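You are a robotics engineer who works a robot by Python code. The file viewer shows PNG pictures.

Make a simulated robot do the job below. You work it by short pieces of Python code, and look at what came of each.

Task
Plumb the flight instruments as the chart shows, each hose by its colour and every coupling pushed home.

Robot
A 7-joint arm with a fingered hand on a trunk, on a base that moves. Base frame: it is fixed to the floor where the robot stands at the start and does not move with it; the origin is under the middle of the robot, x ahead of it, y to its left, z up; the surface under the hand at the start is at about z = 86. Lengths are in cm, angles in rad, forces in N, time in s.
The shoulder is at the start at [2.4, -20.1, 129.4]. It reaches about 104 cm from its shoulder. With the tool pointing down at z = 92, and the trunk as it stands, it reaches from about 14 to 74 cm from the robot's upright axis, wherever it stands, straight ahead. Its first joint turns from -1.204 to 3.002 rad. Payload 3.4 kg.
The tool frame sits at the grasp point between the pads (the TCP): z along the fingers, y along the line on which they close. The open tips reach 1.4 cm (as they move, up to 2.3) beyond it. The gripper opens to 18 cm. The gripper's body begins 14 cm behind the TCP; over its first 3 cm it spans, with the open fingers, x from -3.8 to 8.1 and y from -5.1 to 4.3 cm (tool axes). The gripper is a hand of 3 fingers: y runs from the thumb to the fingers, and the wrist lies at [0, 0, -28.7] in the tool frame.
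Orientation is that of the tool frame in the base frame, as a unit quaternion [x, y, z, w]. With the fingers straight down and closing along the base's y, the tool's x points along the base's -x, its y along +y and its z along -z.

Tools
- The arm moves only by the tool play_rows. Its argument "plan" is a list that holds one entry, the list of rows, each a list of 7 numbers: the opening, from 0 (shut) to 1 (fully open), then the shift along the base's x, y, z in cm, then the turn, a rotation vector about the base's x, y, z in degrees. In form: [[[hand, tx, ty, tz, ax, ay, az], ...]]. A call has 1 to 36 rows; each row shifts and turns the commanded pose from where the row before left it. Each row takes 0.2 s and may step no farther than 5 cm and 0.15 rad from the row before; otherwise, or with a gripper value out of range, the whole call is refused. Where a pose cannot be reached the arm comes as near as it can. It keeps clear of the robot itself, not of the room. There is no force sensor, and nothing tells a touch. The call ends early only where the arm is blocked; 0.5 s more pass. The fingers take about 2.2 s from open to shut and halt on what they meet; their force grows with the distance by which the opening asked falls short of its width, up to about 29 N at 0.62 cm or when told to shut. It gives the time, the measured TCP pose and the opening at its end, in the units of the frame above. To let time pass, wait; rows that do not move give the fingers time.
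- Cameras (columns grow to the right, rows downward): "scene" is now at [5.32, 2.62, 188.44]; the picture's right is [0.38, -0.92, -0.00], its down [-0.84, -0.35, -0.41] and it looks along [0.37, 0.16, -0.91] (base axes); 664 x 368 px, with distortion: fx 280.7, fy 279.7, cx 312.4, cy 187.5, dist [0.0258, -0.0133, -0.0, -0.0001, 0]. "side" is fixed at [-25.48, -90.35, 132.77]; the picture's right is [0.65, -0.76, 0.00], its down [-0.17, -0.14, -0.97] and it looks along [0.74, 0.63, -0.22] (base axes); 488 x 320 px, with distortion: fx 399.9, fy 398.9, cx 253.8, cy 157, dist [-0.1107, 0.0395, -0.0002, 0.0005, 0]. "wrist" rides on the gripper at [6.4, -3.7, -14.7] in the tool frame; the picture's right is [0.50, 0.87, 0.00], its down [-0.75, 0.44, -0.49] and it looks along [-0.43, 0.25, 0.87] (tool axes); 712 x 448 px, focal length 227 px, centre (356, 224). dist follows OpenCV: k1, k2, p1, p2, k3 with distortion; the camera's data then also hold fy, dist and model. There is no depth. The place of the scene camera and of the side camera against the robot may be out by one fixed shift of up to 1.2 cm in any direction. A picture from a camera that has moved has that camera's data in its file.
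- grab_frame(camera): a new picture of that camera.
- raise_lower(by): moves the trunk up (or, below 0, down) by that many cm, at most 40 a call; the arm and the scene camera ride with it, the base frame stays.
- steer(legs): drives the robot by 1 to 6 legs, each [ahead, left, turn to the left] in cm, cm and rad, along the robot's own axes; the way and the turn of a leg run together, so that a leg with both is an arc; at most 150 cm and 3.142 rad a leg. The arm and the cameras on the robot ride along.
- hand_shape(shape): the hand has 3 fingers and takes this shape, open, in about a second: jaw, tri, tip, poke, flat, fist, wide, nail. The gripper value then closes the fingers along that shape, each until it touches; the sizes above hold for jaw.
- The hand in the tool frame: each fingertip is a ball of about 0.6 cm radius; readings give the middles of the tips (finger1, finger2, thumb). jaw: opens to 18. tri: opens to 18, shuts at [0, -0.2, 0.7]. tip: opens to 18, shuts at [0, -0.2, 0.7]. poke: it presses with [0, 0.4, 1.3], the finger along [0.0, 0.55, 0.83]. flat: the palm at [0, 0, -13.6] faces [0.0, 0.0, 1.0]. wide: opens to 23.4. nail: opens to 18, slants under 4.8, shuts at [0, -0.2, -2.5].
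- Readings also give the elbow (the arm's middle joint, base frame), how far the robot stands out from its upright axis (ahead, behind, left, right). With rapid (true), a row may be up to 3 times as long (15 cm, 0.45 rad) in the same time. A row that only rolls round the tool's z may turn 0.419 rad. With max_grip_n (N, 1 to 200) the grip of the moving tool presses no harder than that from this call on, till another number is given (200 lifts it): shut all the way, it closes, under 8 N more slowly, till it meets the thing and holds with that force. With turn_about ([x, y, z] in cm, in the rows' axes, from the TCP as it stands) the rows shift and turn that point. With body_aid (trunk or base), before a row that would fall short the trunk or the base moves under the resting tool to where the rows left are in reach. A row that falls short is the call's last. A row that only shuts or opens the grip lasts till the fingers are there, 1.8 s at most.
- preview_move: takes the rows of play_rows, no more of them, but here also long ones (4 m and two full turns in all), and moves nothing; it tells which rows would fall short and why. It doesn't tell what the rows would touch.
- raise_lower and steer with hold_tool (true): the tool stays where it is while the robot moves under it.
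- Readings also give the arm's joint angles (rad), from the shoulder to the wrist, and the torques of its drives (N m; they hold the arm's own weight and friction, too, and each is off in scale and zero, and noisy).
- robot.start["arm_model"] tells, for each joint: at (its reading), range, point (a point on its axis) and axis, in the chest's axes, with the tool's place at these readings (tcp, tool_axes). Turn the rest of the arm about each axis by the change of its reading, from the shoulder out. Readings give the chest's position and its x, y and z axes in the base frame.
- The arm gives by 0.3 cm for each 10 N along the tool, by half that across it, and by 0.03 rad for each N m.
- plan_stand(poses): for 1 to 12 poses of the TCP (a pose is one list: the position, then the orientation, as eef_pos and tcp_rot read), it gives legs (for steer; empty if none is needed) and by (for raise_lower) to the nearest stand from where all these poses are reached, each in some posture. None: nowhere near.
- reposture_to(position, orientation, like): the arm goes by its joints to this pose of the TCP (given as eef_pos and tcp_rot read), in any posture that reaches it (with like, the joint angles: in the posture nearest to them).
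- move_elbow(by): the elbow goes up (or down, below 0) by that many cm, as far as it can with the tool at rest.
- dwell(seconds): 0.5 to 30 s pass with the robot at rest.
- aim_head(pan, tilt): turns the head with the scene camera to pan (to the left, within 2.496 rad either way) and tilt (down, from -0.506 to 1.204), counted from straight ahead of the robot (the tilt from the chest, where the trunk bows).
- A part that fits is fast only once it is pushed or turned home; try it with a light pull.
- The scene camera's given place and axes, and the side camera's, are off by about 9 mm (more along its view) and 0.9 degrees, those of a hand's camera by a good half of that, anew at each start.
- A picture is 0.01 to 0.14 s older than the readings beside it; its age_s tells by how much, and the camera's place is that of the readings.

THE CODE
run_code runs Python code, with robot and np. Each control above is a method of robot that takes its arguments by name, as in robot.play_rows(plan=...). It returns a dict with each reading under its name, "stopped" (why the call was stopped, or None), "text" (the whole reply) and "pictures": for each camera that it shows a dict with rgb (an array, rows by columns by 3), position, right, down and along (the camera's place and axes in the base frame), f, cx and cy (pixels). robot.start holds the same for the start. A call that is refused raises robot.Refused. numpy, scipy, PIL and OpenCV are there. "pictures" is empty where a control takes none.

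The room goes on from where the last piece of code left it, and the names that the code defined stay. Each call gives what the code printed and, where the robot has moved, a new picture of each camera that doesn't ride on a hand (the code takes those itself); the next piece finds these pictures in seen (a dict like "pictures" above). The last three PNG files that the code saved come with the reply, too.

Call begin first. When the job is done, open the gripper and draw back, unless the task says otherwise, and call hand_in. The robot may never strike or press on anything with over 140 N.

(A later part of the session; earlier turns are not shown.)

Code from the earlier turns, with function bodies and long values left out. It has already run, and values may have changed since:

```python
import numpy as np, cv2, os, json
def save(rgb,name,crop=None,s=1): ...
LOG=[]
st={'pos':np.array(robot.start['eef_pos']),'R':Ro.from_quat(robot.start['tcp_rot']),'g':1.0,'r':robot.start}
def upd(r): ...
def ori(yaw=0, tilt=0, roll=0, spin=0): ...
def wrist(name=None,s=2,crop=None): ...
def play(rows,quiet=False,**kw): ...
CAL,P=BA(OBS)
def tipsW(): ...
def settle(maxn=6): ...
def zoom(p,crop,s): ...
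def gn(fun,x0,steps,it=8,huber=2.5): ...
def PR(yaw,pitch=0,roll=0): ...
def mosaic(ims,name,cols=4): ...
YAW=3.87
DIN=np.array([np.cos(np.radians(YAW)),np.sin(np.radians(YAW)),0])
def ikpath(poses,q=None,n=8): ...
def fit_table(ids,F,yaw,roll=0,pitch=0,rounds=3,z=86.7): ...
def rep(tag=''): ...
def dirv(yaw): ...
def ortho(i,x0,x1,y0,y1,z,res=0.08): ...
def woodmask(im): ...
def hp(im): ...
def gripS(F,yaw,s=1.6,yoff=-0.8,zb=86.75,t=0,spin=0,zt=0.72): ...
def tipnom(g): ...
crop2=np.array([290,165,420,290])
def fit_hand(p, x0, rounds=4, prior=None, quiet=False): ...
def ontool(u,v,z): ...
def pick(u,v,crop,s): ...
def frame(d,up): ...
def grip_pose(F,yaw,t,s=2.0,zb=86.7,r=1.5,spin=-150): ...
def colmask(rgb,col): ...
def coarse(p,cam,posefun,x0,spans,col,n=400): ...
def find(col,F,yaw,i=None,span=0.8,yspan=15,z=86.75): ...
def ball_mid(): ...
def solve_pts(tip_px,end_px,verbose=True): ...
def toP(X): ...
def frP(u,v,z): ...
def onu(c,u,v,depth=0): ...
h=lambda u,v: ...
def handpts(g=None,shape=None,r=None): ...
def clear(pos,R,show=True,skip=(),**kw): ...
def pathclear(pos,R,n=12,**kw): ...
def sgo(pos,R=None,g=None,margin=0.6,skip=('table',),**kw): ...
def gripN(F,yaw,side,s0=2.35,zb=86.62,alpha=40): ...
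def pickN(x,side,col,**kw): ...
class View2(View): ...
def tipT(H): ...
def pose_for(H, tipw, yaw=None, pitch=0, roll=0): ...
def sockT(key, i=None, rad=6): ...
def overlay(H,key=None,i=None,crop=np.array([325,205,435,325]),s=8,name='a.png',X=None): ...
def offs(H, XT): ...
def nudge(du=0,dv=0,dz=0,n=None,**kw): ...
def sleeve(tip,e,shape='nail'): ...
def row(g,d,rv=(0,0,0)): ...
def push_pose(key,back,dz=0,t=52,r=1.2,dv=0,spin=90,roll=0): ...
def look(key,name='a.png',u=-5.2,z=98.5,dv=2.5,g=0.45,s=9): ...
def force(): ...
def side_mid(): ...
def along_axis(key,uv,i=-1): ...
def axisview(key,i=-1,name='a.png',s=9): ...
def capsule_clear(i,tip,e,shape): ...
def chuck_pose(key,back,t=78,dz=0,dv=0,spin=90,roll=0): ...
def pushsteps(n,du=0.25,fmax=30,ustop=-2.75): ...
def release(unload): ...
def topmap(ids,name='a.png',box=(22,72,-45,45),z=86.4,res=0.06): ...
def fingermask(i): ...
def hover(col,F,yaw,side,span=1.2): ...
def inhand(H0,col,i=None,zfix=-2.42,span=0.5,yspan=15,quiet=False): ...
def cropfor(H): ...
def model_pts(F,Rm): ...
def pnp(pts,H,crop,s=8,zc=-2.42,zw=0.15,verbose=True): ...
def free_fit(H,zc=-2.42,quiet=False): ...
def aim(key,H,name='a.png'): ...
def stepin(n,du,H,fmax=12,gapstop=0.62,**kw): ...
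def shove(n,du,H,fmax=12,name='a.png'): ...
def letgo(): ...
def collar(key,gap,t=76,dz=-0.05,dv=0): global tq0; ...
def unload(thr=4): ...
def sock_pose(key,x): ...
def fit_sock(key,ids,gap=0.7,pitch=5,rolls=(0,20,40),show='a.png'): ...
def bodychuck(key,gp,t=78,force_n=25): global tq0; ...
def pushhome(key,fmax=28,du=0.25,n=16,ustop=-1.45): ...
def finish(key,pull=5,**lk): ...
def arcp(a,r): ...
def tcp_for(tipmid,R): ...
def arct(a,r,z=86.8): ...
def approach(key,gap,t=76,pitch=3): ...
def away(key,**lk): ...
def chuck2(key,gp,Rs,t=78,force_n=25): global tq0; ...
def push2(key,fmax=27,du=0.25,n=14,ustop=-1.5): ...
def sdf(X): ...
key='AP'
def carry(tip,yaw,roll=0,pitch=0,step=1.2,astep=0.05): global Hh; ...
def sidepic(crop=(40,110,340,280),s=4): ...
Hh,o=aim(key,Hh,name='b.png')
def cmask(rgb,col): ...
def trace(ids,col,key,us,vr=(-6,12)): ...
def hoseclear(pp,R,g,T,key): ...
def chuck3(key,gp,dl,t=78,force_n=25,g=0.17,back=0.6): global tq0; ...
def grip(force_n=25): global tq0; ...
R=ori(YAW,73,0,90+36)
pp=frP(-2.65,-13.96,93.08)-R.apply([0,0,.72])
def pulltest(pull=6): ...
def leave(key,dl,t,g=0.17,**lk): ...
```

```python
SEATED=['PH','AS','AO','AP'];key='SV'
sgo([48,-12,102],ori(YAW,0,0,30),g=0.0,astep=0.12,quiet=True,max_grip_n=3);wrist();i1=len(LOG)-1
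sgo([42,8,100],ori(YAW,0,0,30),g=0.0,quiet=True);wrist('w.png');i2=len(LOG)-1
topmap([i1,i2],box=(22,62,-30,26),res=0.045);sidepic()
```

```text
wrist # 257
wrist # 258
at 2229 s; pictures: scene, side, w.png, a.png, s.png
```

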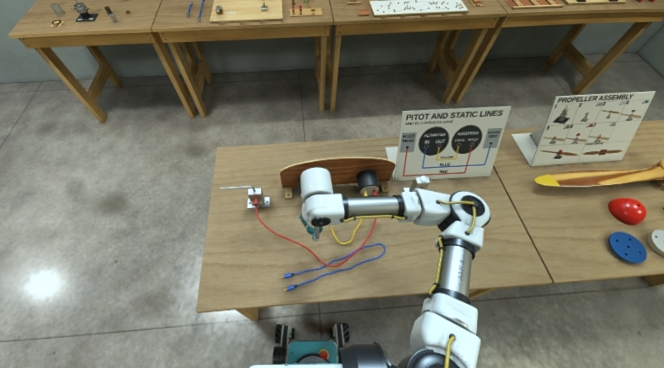

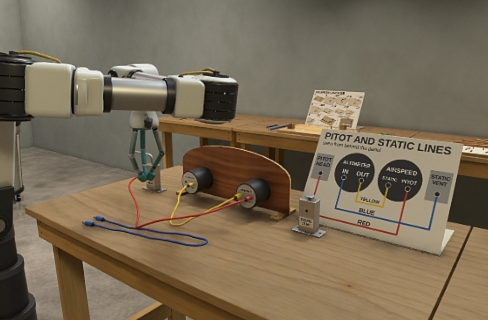

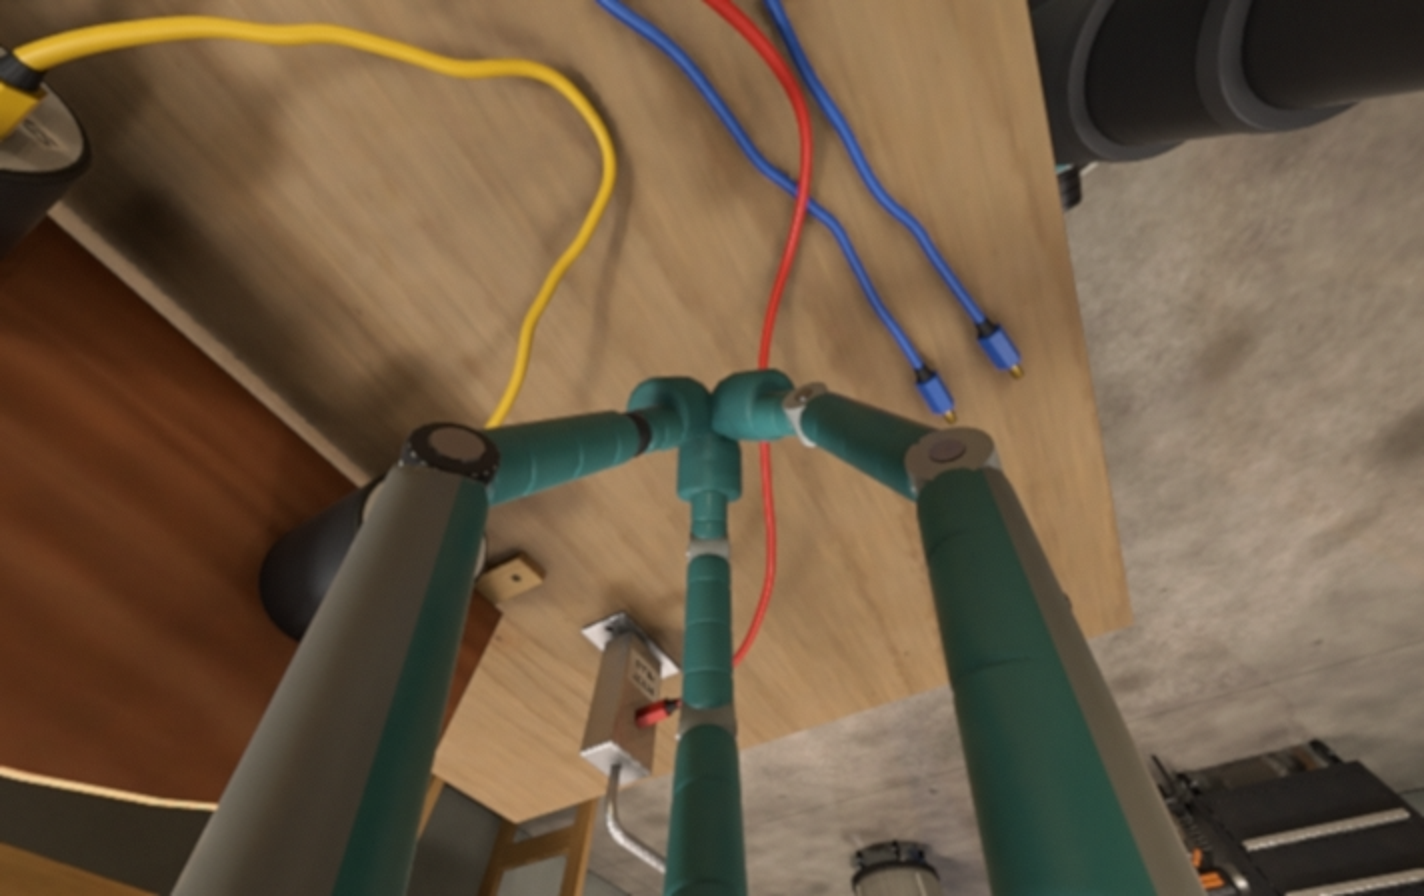

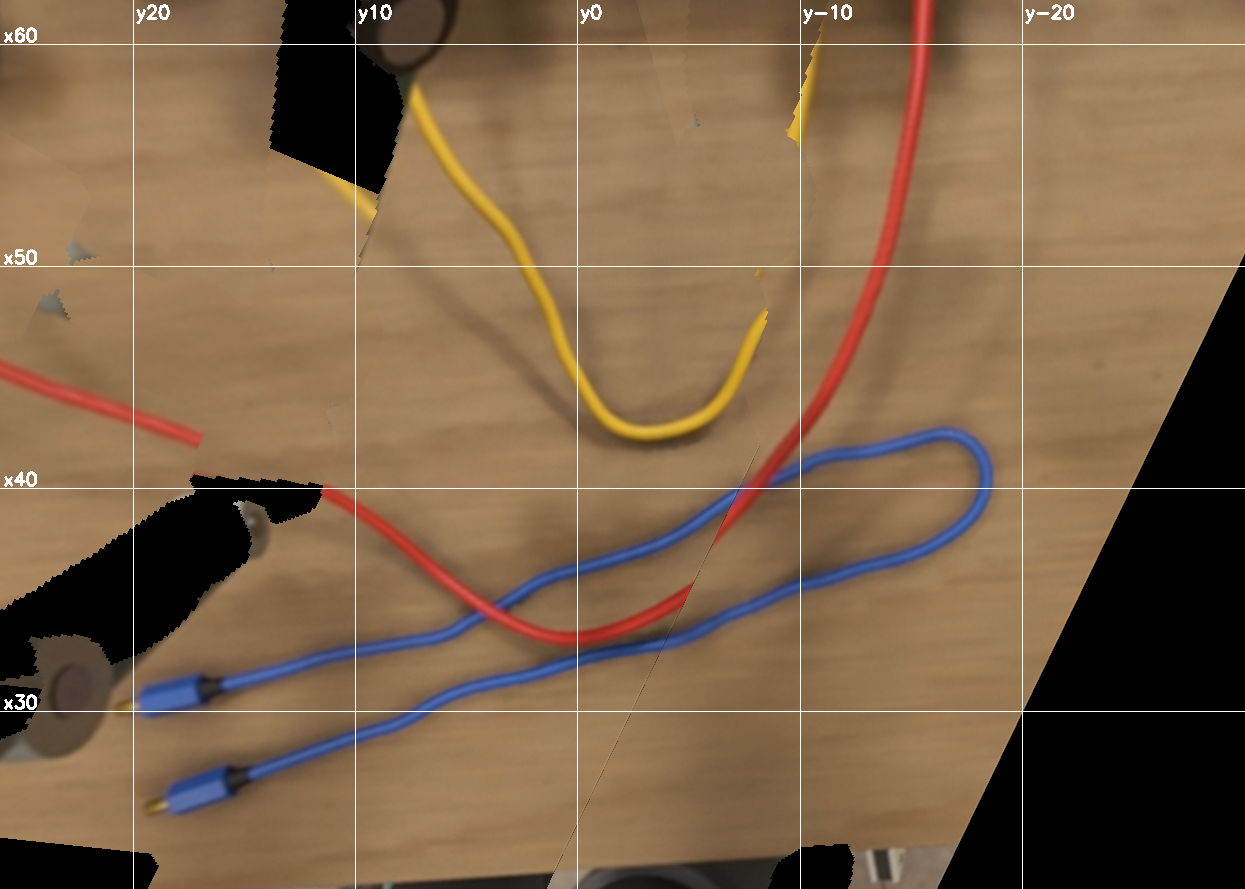

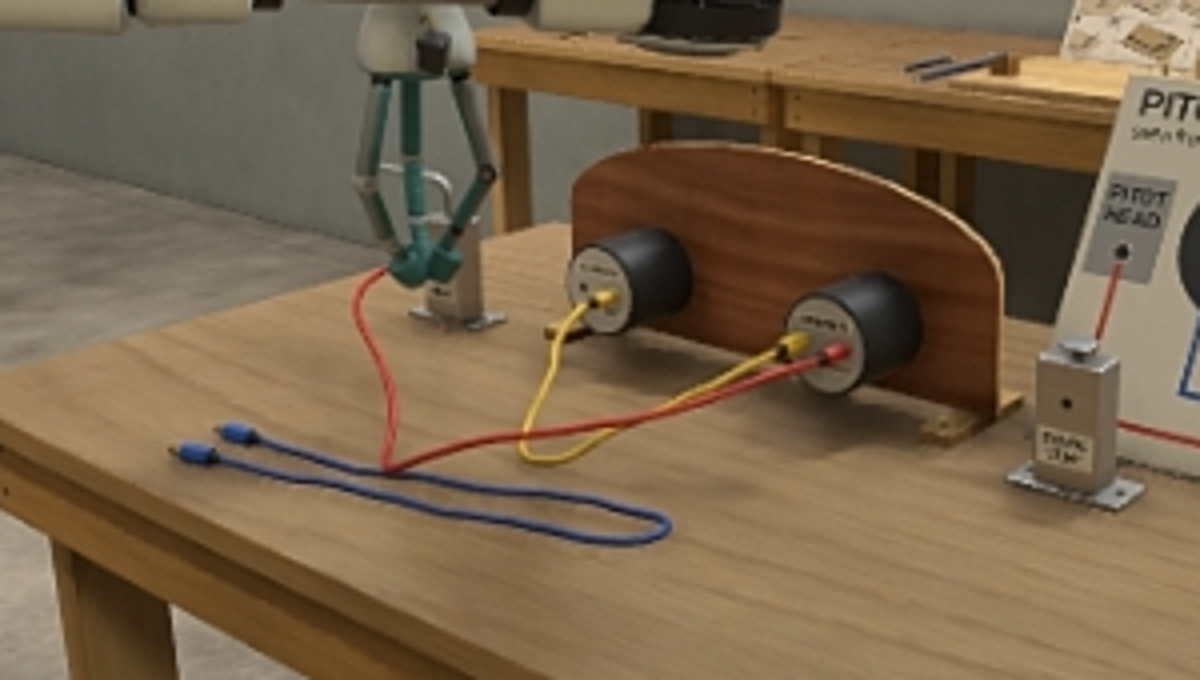

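```python
Rk=ori(YAW,0,0,0)
ikpath([('a',[39.9,-15.5,95],Rk),('b',[39.9,-15.5,87.6],Rk),('c',[39,-35,87.6],Rk),('d',[38,-60,87.6],Rk)])
sgo([39.9,-15.6,99],Rk,g=0,quiet=True);sgo([39.9,-15.6,89],Rk,g=0,step=1.2,fix=1,quiet=True);tq0=np.array(st['r']['joint torques']);wrist()
sgo([39.9,-15.6,87.58],Rk,g=0,step=0.4,quiet=True);rep('down');print(force());wrist();ia=len(LOG)-1
sgo([40.3,-22,87.58],Rk,g=0,step=0.7,quiet=True);wrist();print(tipsW()[:,2])
sgo([40,-30,87.58],Rk,g=0,step=0.8,quiet=True);wrist();print(tipsW()[:,2],force())
save(np.hstack([zoom(LOG[i],np.array([230,90,480,310]),2.4) for i in range(ia,len(LOG))]),'a.png');sidepic()
```

```text
a [ 1.36  1.17 -1.48  2.38  1.42 -1.55 -0.43] err 0.0 elbow [ 18.03 -45.16 124.8 ] wrist [ 39.9  -15.5  123.73]
b [ 1.23  1.14 -1.57  2.32  1.24 -1.44 -0.44] err 0.0 elbow [ 18.14 -44.67 122.04] wrist [ 39.9  -15.5  116.33]
c [ 1.23  1.49 -1.56  2.15  1.35 -1.3  -0.95] err 0.0 elbow [  6.45 -49.04 126.43] wrist [ 39.   -35.01 116.33]
d [ 1.25  1.54 -1.54  1.52  1.57 -1.26 -1.66] err 0.0 elbow [  4.45 -49.34 127.3 ] wrist [ 37.99 -60.01 116.33]
wrist # 259
down w 0.02 tips [ 0.52  0.42  0.77 -0.55  0.44  0.82 -0.03 -0.44  0.77] z [86.78 86.73 86.78] pos [ 39.87 -15.58  87.55] tq [12.84  3.81  8.68  2.08 -0.7  -0.15  0.06]
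[ 0.3  -0.34 -1.56]
wrist # 260
wrist # 261
[86.74 86.68 86.68]
wrist # 262
[86.8  86.75 86.74] [ 0.26 -0.82 -2.72]
at 2260 s; pictures: scene, side, a.png, s.png
```

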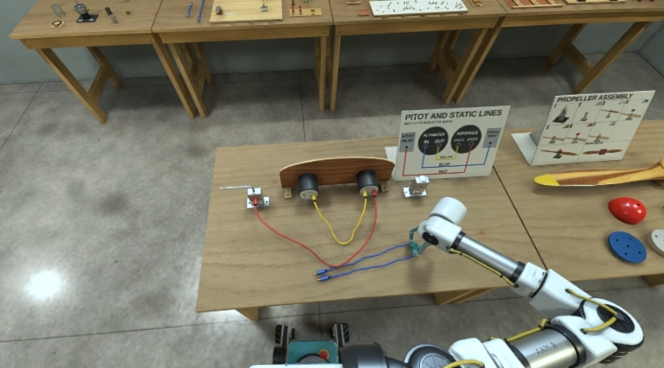

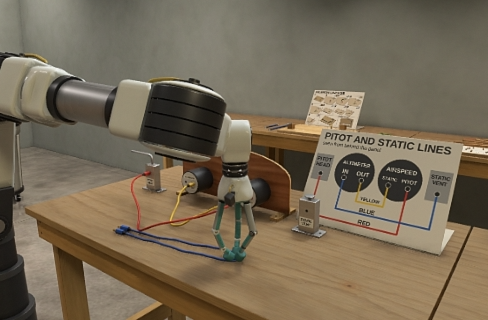

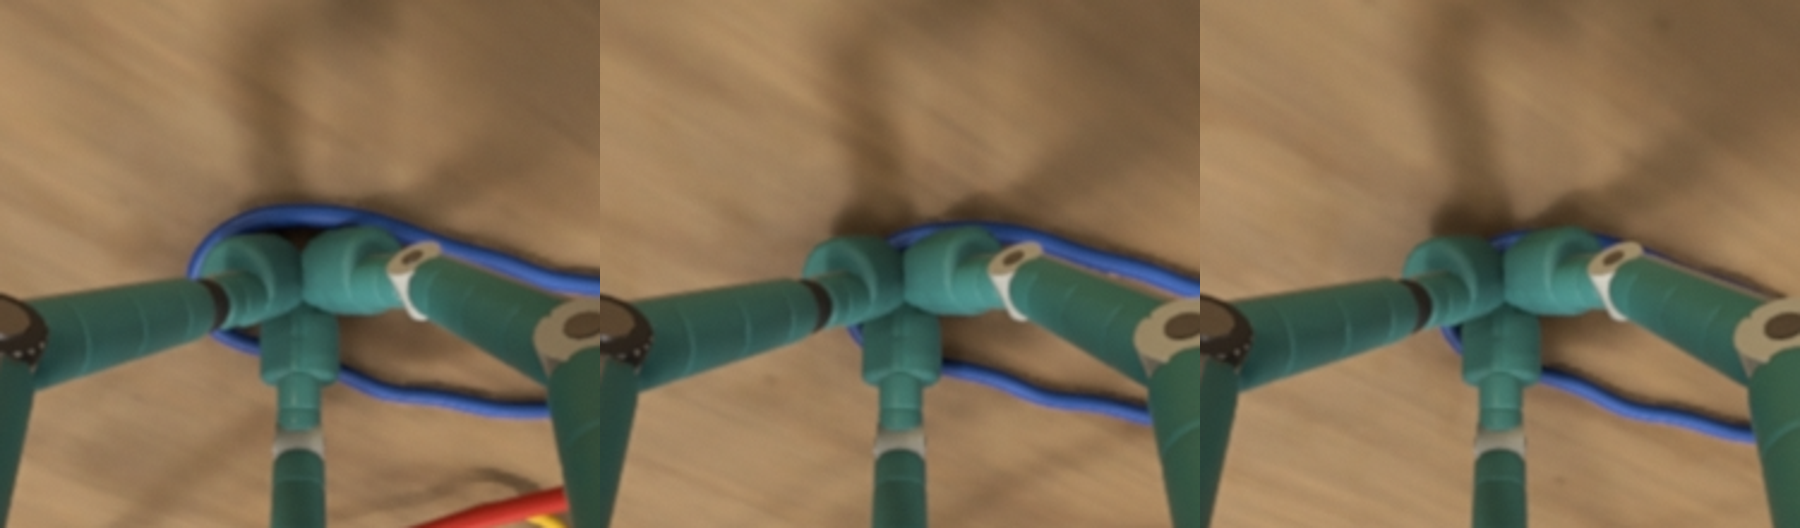

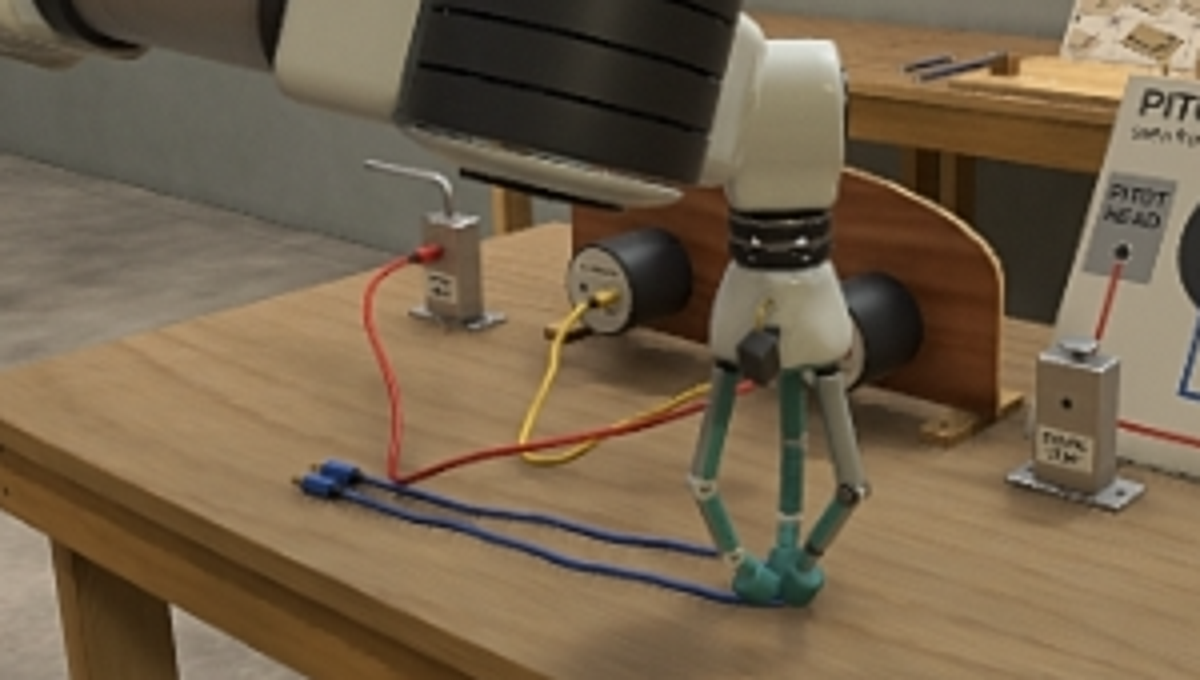

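```python
sgo([39.5,-37,87.58],Rk,g=0,step=0.7,quiet=True);a=robot.grab_frame(camera='side')['pictures']['side']['rgb'];print(tipsW()[:,2])
sgo([39,-44,87.58],Rk,g=0,step=0.7,quiet=True);wrist('w.png');print(tipsW()[:,2],force());save(a,'a.png',crop=(40,110,340,280),s=4);sidepic()
```

```text
[86.91 86.86 86.85]
wrist # 263
[86.81 86.71 86.77] [ 0.18 -3.4  -7.76]
at 2271 s; pictures: scene, side, w.png, a.png, s.png
```

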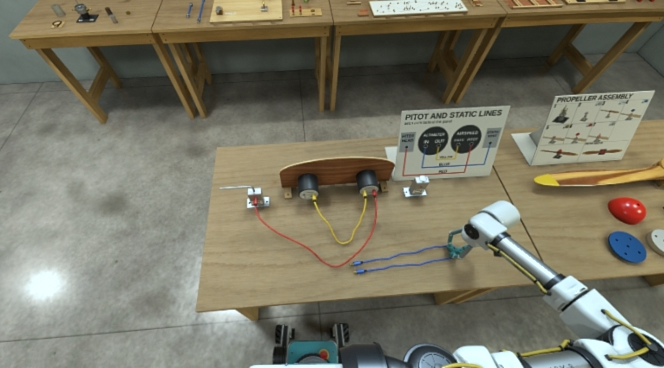

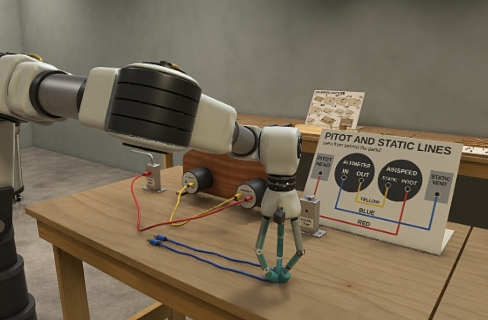

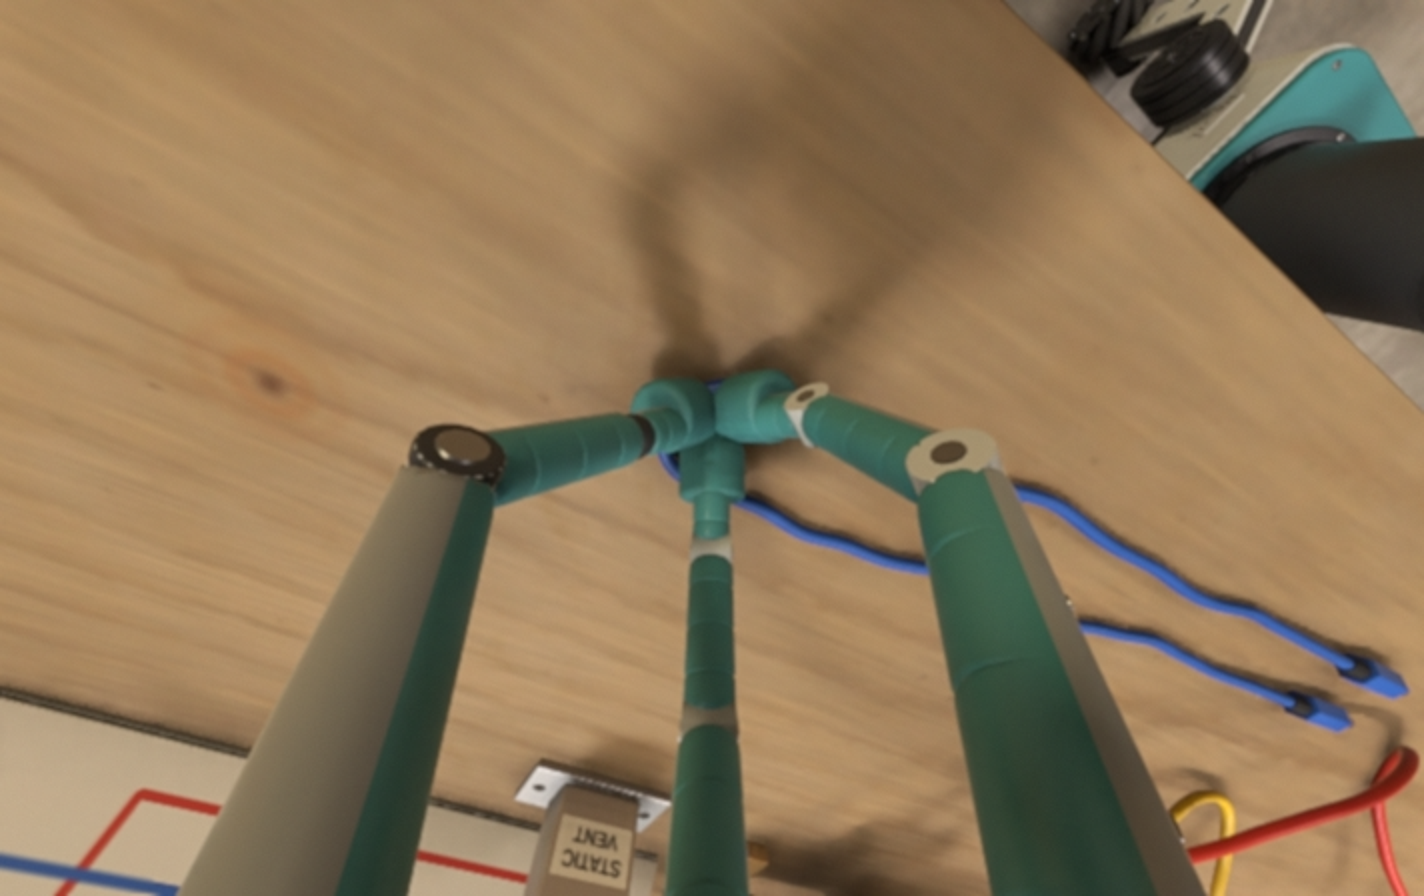

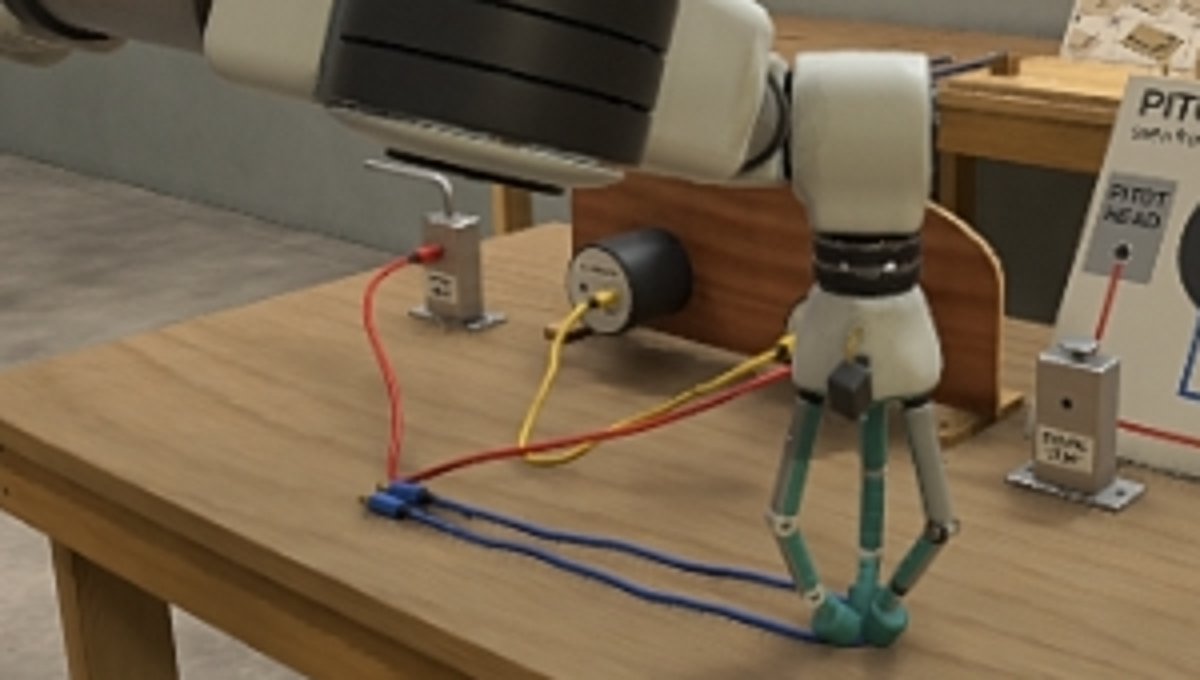

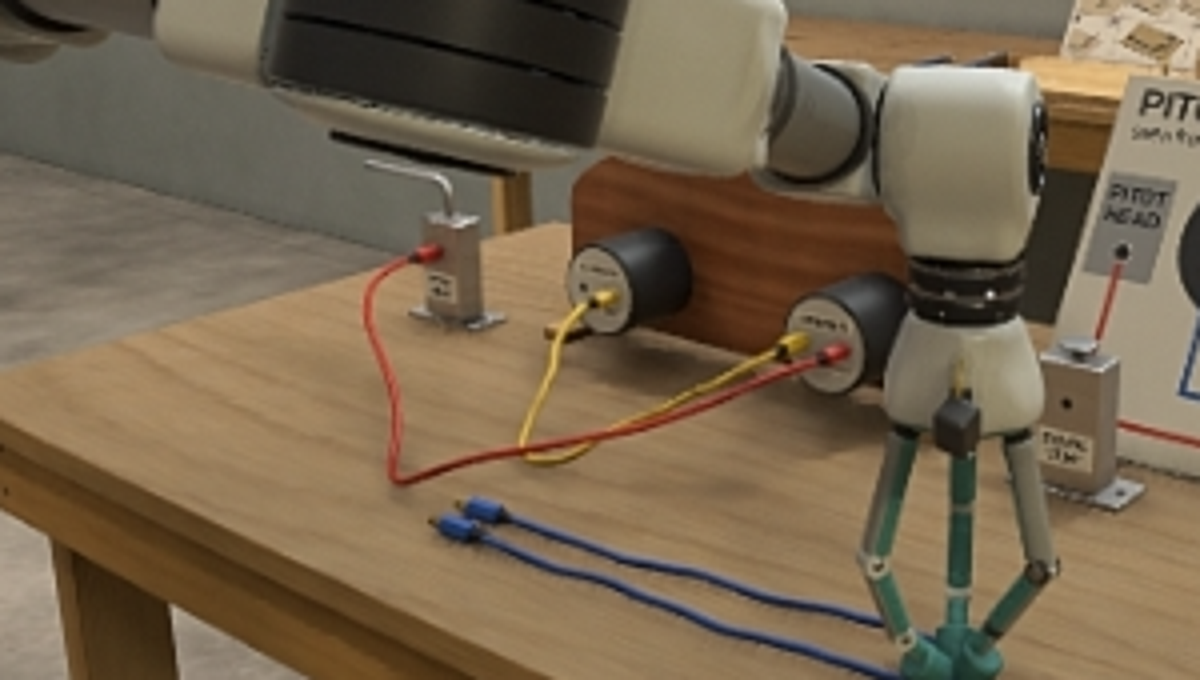

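```python
sgo([41,-57,87.62],Rk,g=0,step=0.8,quiet=True);print(tipsW()[:,2])
sgo([40.8,-55.5,87.8],Rk,g=0,step=0.5,quiet=True);sgo([40.8,-55,94],Rk,g=0,step=1.2,quiet=True);wrist();i1=len(LOG)-1
sgo([44,-24,99],ori(YAW,0,0,20),g=0,quiet=True);wrist('w.png');i2=len(LOG)-1
topmap([i1,i2],box=(22,66,-66,0),res=0.05);sidepic((40,110,440,320),3.2)
```

```text
[86.75 86.65 86.71]
wrist # 264
wrist # 265
at 2293 s; pictures: scene, side, w.png, a.png, s.png
```

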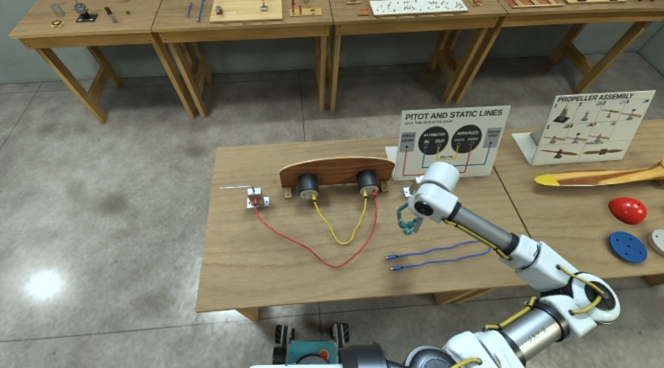

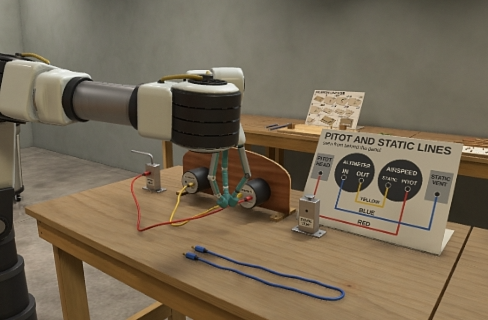

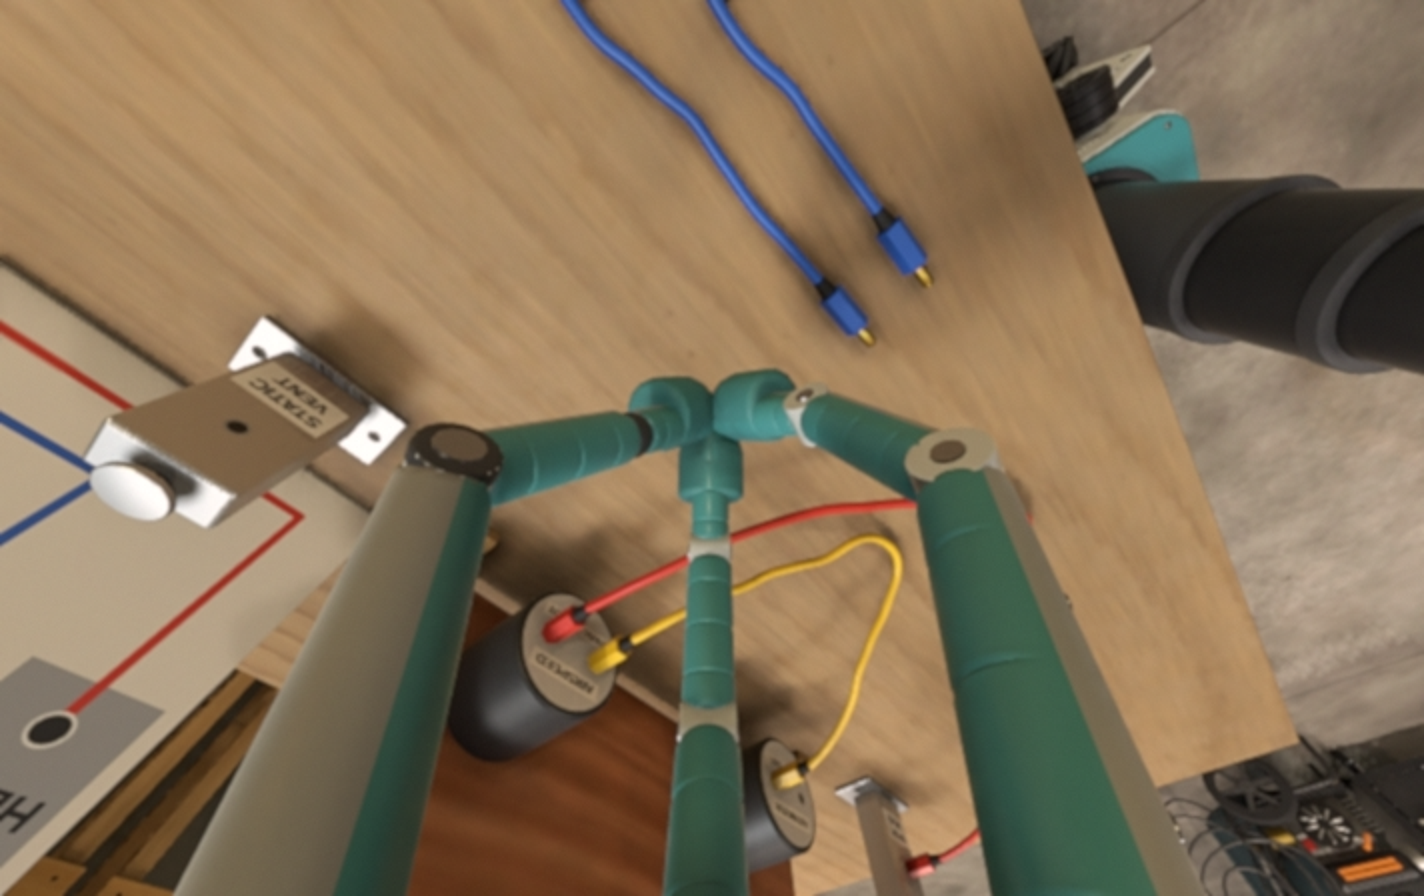

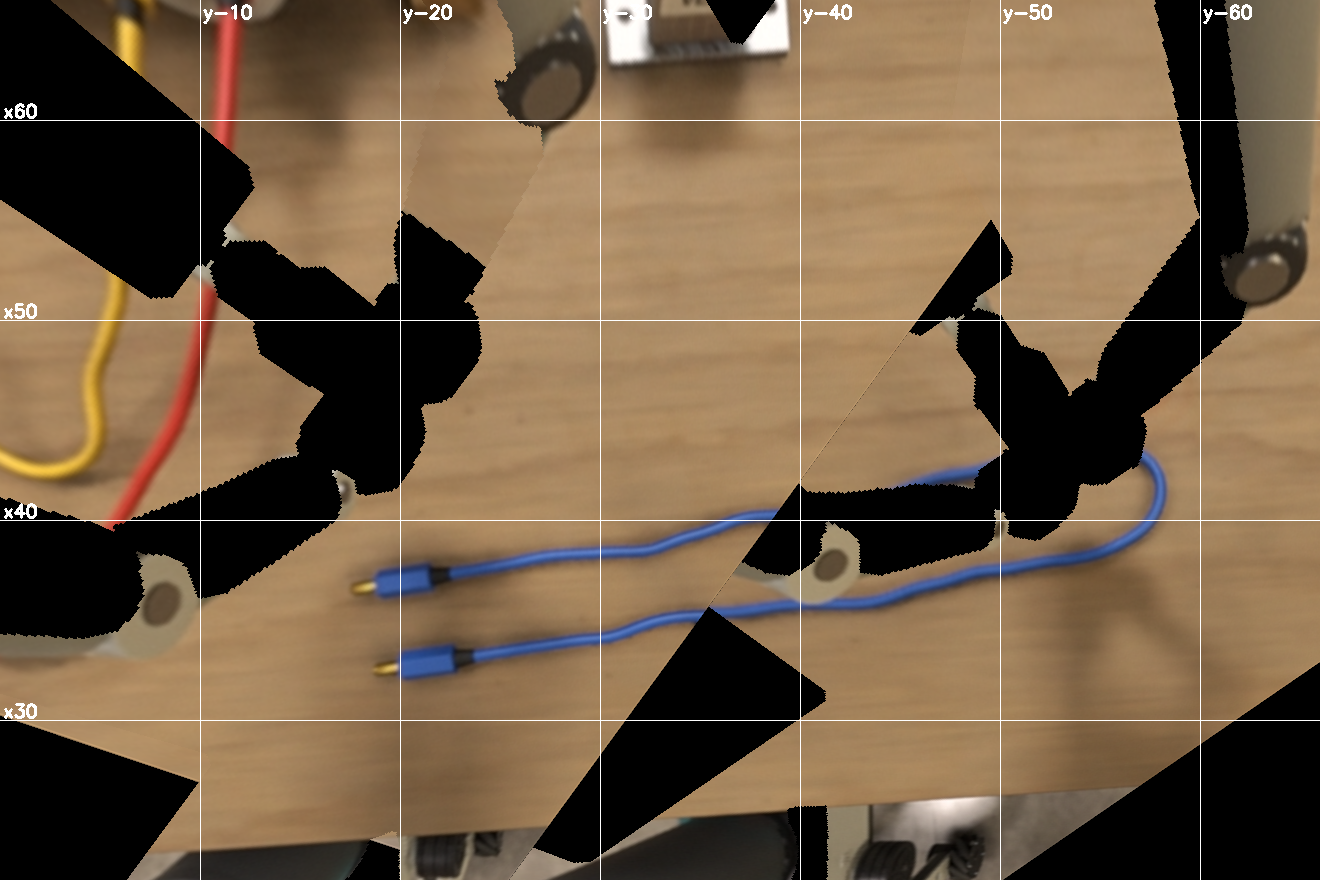

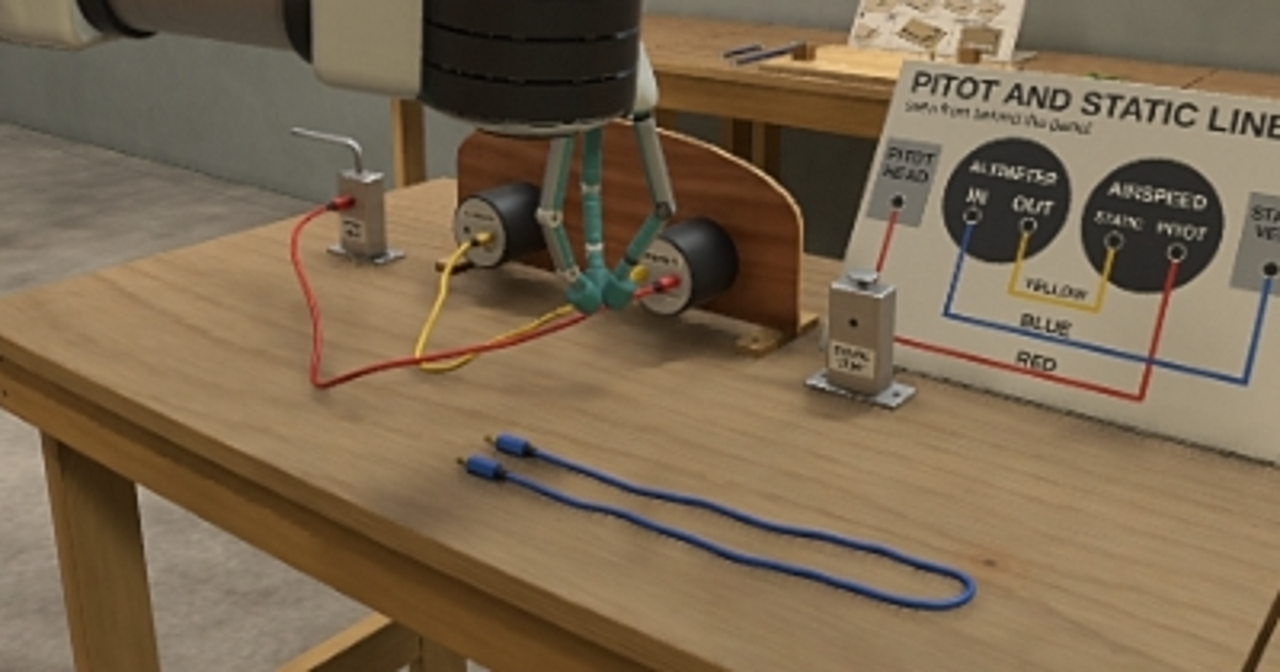

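```python
key='SV'
x,im=find('b',[36.8,-18.9],97);print(x)
upd(robot.hand_shape(shape='nail'));play([row(0.18,[0,0,0])]*2,max_grip_n=20,quiet=True);settle()
gp,gR=gripN(x[:3],x[3],-1,s0=2.2)
for roll in (0,10,20):
    pp,RR=pose_for(Hh,P[key]+0.9*DIN,roll=roll);print(roll,end=' ');clear(pp,RR,g=0.03);ikpath([('pick',gp,gR),('ins',pp,RR)])
sgo(gp+[0,0,8],gR,g=0.18,astep=0.12,quiet=True)
x=hover('b',x[:2],x[3],-1);print(x,st['r']['elbow']);save(LOG[-1]['rgb'],'w.png',s=2)
```

```text
[ 36.77 -19.19  86.74  98.88  -0.44   1.37] rms 9.423350685528089
[ 36.77 -19.19  86.74  98.88  -0.44   1.37]
0 clear [(-0.54, 'SV', 'f20'), (0.13, 'knob', 'f20'), (5.71, 'chart', 'f22'), (6.34, 'table', 'th0')]
pick [ 1.04  1.28 -1.47  2.33  1.15 -1.37 -1.  ] err 0.0 elbow [ 12.57 -47.27 121.15] wrist [ 37.36 -21.34 112.87]
ins [ 1.23  1.   -1.29  1.47  1.35 -1.46 -0.09] err 0.0 elbow [ 22.59 -42.11 120.97] wrist [ 58.86 -35.83 119.27]
10 clear [(-0.24, 'SV', 'f20'), (0.64, 'knob', 'f20'), (5.71, 'chart', 'f22'), (6.2, 'table', 'th0')]
pick [ 1.04  1.28 -1.47  2.33  1.15 -1.37 -1.  ] err 0.0 elbow [ 12.57 -47.27 121.15] wrist [ 37.36 -21.34 112.87]
ins [ 1.24  1.01 -1.26  1.36  1.54 -1.42 -0.22] err 0.0 elbow [ 22.44 -42.3  121.33] wrist [ 59.17 -40.37 118.79]
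20 clear [(-0.06, 'SV', 'f20'), (1.17, 'knob', 'f20'), (5.71, 'chart', 'f22'), (6.06, 'table', 'th0')]
pick [ 1.04  1.28 -1.47  2.33  1.15 -1.37 -1.  ] err 0.0 elbow [ 12.57 -47.27 121.15] wrist [ 37.36 -21.34 112.87]
ins [ 1.24  1.   -1.24  1.21  1.72 -1.43 -0.37] err 0.0 elbow [ 22.91 -41.97 121.32] wrist [ 59.47 -44.77 117.54]
t 2303.8 pos [ 37.44 -21.24  86.42] err [0.06 0.24 0.08] [-0.03 -0.36  0.45] w 3.28 q [ 1.04  1.3  -1.44  2.36  1.17 -1.4  -1.  ] settle 2
wrist # 266
[ 36.86 -19.17  86.72  98.64  -0.78  -0.19] rms 11.976547357920406
[ 36.86 -19.17  86.72  98.64  -0.78  -0.19] [12.15, -46.96, 122.75]
at 2304 s; pictures: scene, side, b.png, w.png
```

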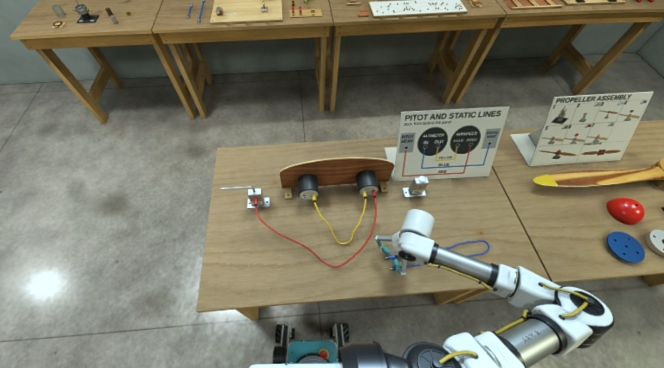

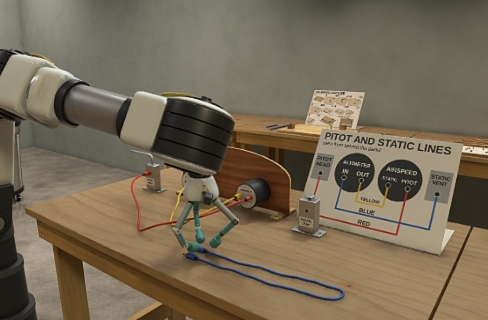

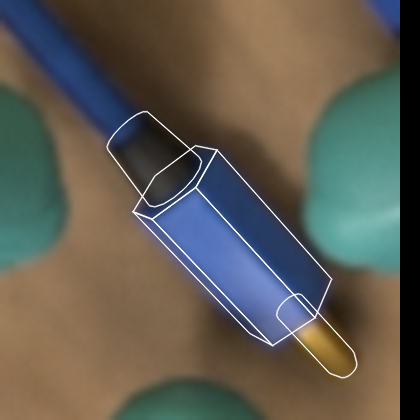

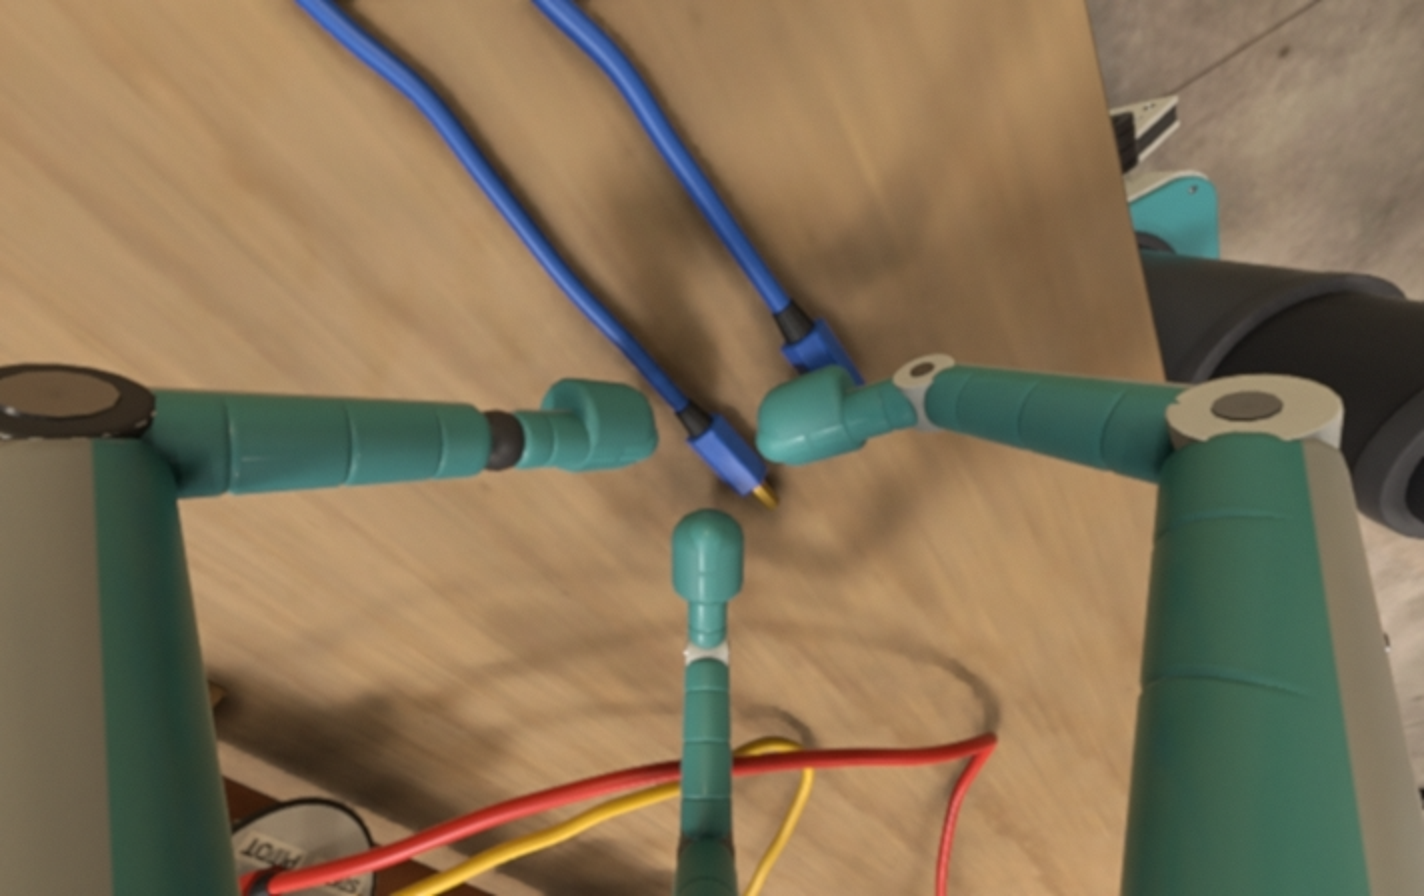

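```python
H0=pickN(x,-1,'b',s0=2.27);Hh,im=inhand(H0,'b');save(im,'b.png')
```

```text
down w 3.26 tips [ 2.01  1.16 -2.46 -2.06  1.21 -2.52 -0.04 -2.16 -2.48] z [87.38 87.4  87.35] pos [ 37.56 -21.42  84.89] tq [ 6.72  4.52  5.15  1.91 -0.21  0.43  0.13]
wrist # 267
shut w 0.83 tips [ 1.4   0.93 -2.86 -0.96  0.4  -2.53  0.   -0.38 -2.47] z [87.39 87.05 86.99] pos [ 37.47 -21.25  84.52] tq [ 7.78  6.11  6.11  2.66 -0.22 -0.13  0.08]
wrist # 268
lift w 0.64 tips [ 1.53  0.83 -2.49 -0.79  0.46 -2.58  0.   -0.38 -2.47] z [89.62 89.71 89.6 ] pos [ 37.38 -21.37  87.13] tq [11.22  5.55  9.4   2.75 -0.73 -0.21  0.01]
wrist # 269
F [-0.41  2.43 -2.42] d [-0.44  0.9   0.  ] roll -15.0 tip [-1.07  3.77 -2.42] tips in plug frame [-2.29  0.98  0.33 -1.59 -1.21 -0.16 -2.7  -0.86 -0.18]
at 2329 s; pictures: scene, side, a.png, b.png
```

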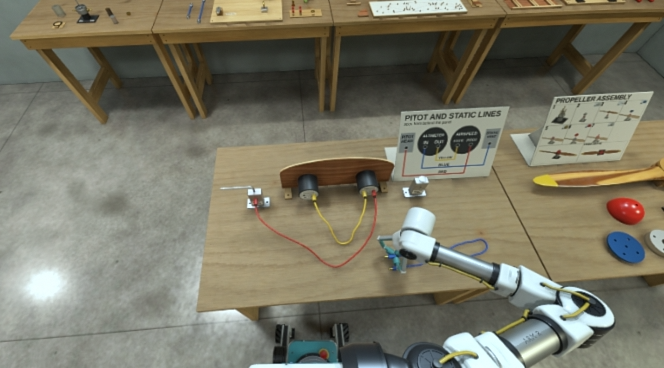

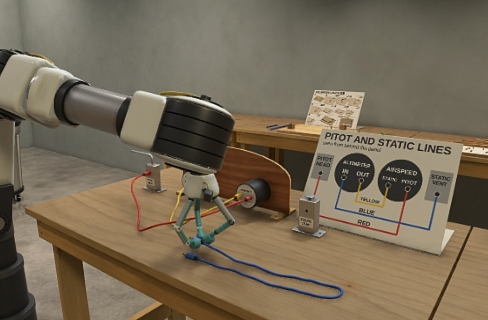

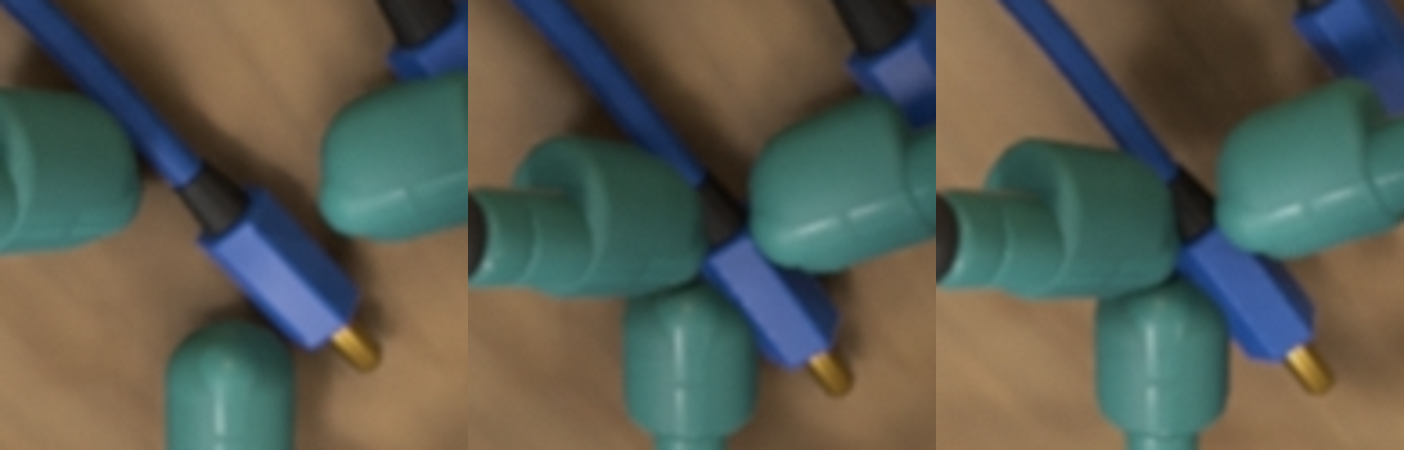

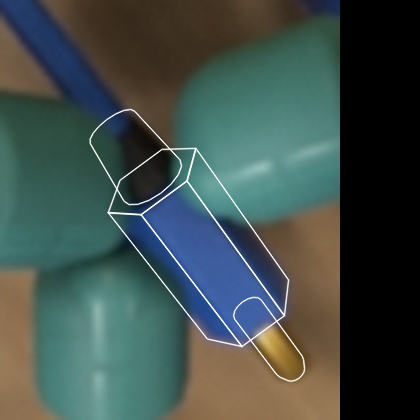

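```python
ia=len(LOG)
carry([48,-23,88.3],72,step=0.8)
dz=tipsW()[:,2].mean()-87.1
sgo(st['pos']-[0,0,dz],step=0.4,quiet=True);wrist();print(tipsW()[:,2])
play([row(0.1,[0,0,0])]*3+[row(0.2,[0,0,0])]*3,quiet=True);upd(robot.dwell(seconds=1.5));wrist()
sgo(st['pos']+[0,0,2.5],step=0.6,quiet=True);wrist('w.png')
save(np.hstack([zoom(LOG[i],crop2,3.2) for i in range(ia,len(LOG))]),'a.png')
x,im=find('b',np.array([48,-23])-1.5*dirv(72)[:2],72,span=2,yspan=25);mosaic(im,'b.png',1)
```

```text
wrist # 270
w 0.68 [ 1.48  0.76 -2.42 -0.94  0.53 -2.67 -0.05 -0.39 -2.62] elbow [16.4, -45.09, 121.54] q [ 1.11  1.18 -1.39  2.    1.29 -1.41 -0.9 ]
wrist # 271
[87.34 87.53 87.4 ]
wrist # 272
wrist # 273
[ 47.73 -24.13  86.74  76.67  -0.2    0.21] rms 13.451014356422014
at 2352 s; pictures: scene, side, w.png, a.png, b.png
```

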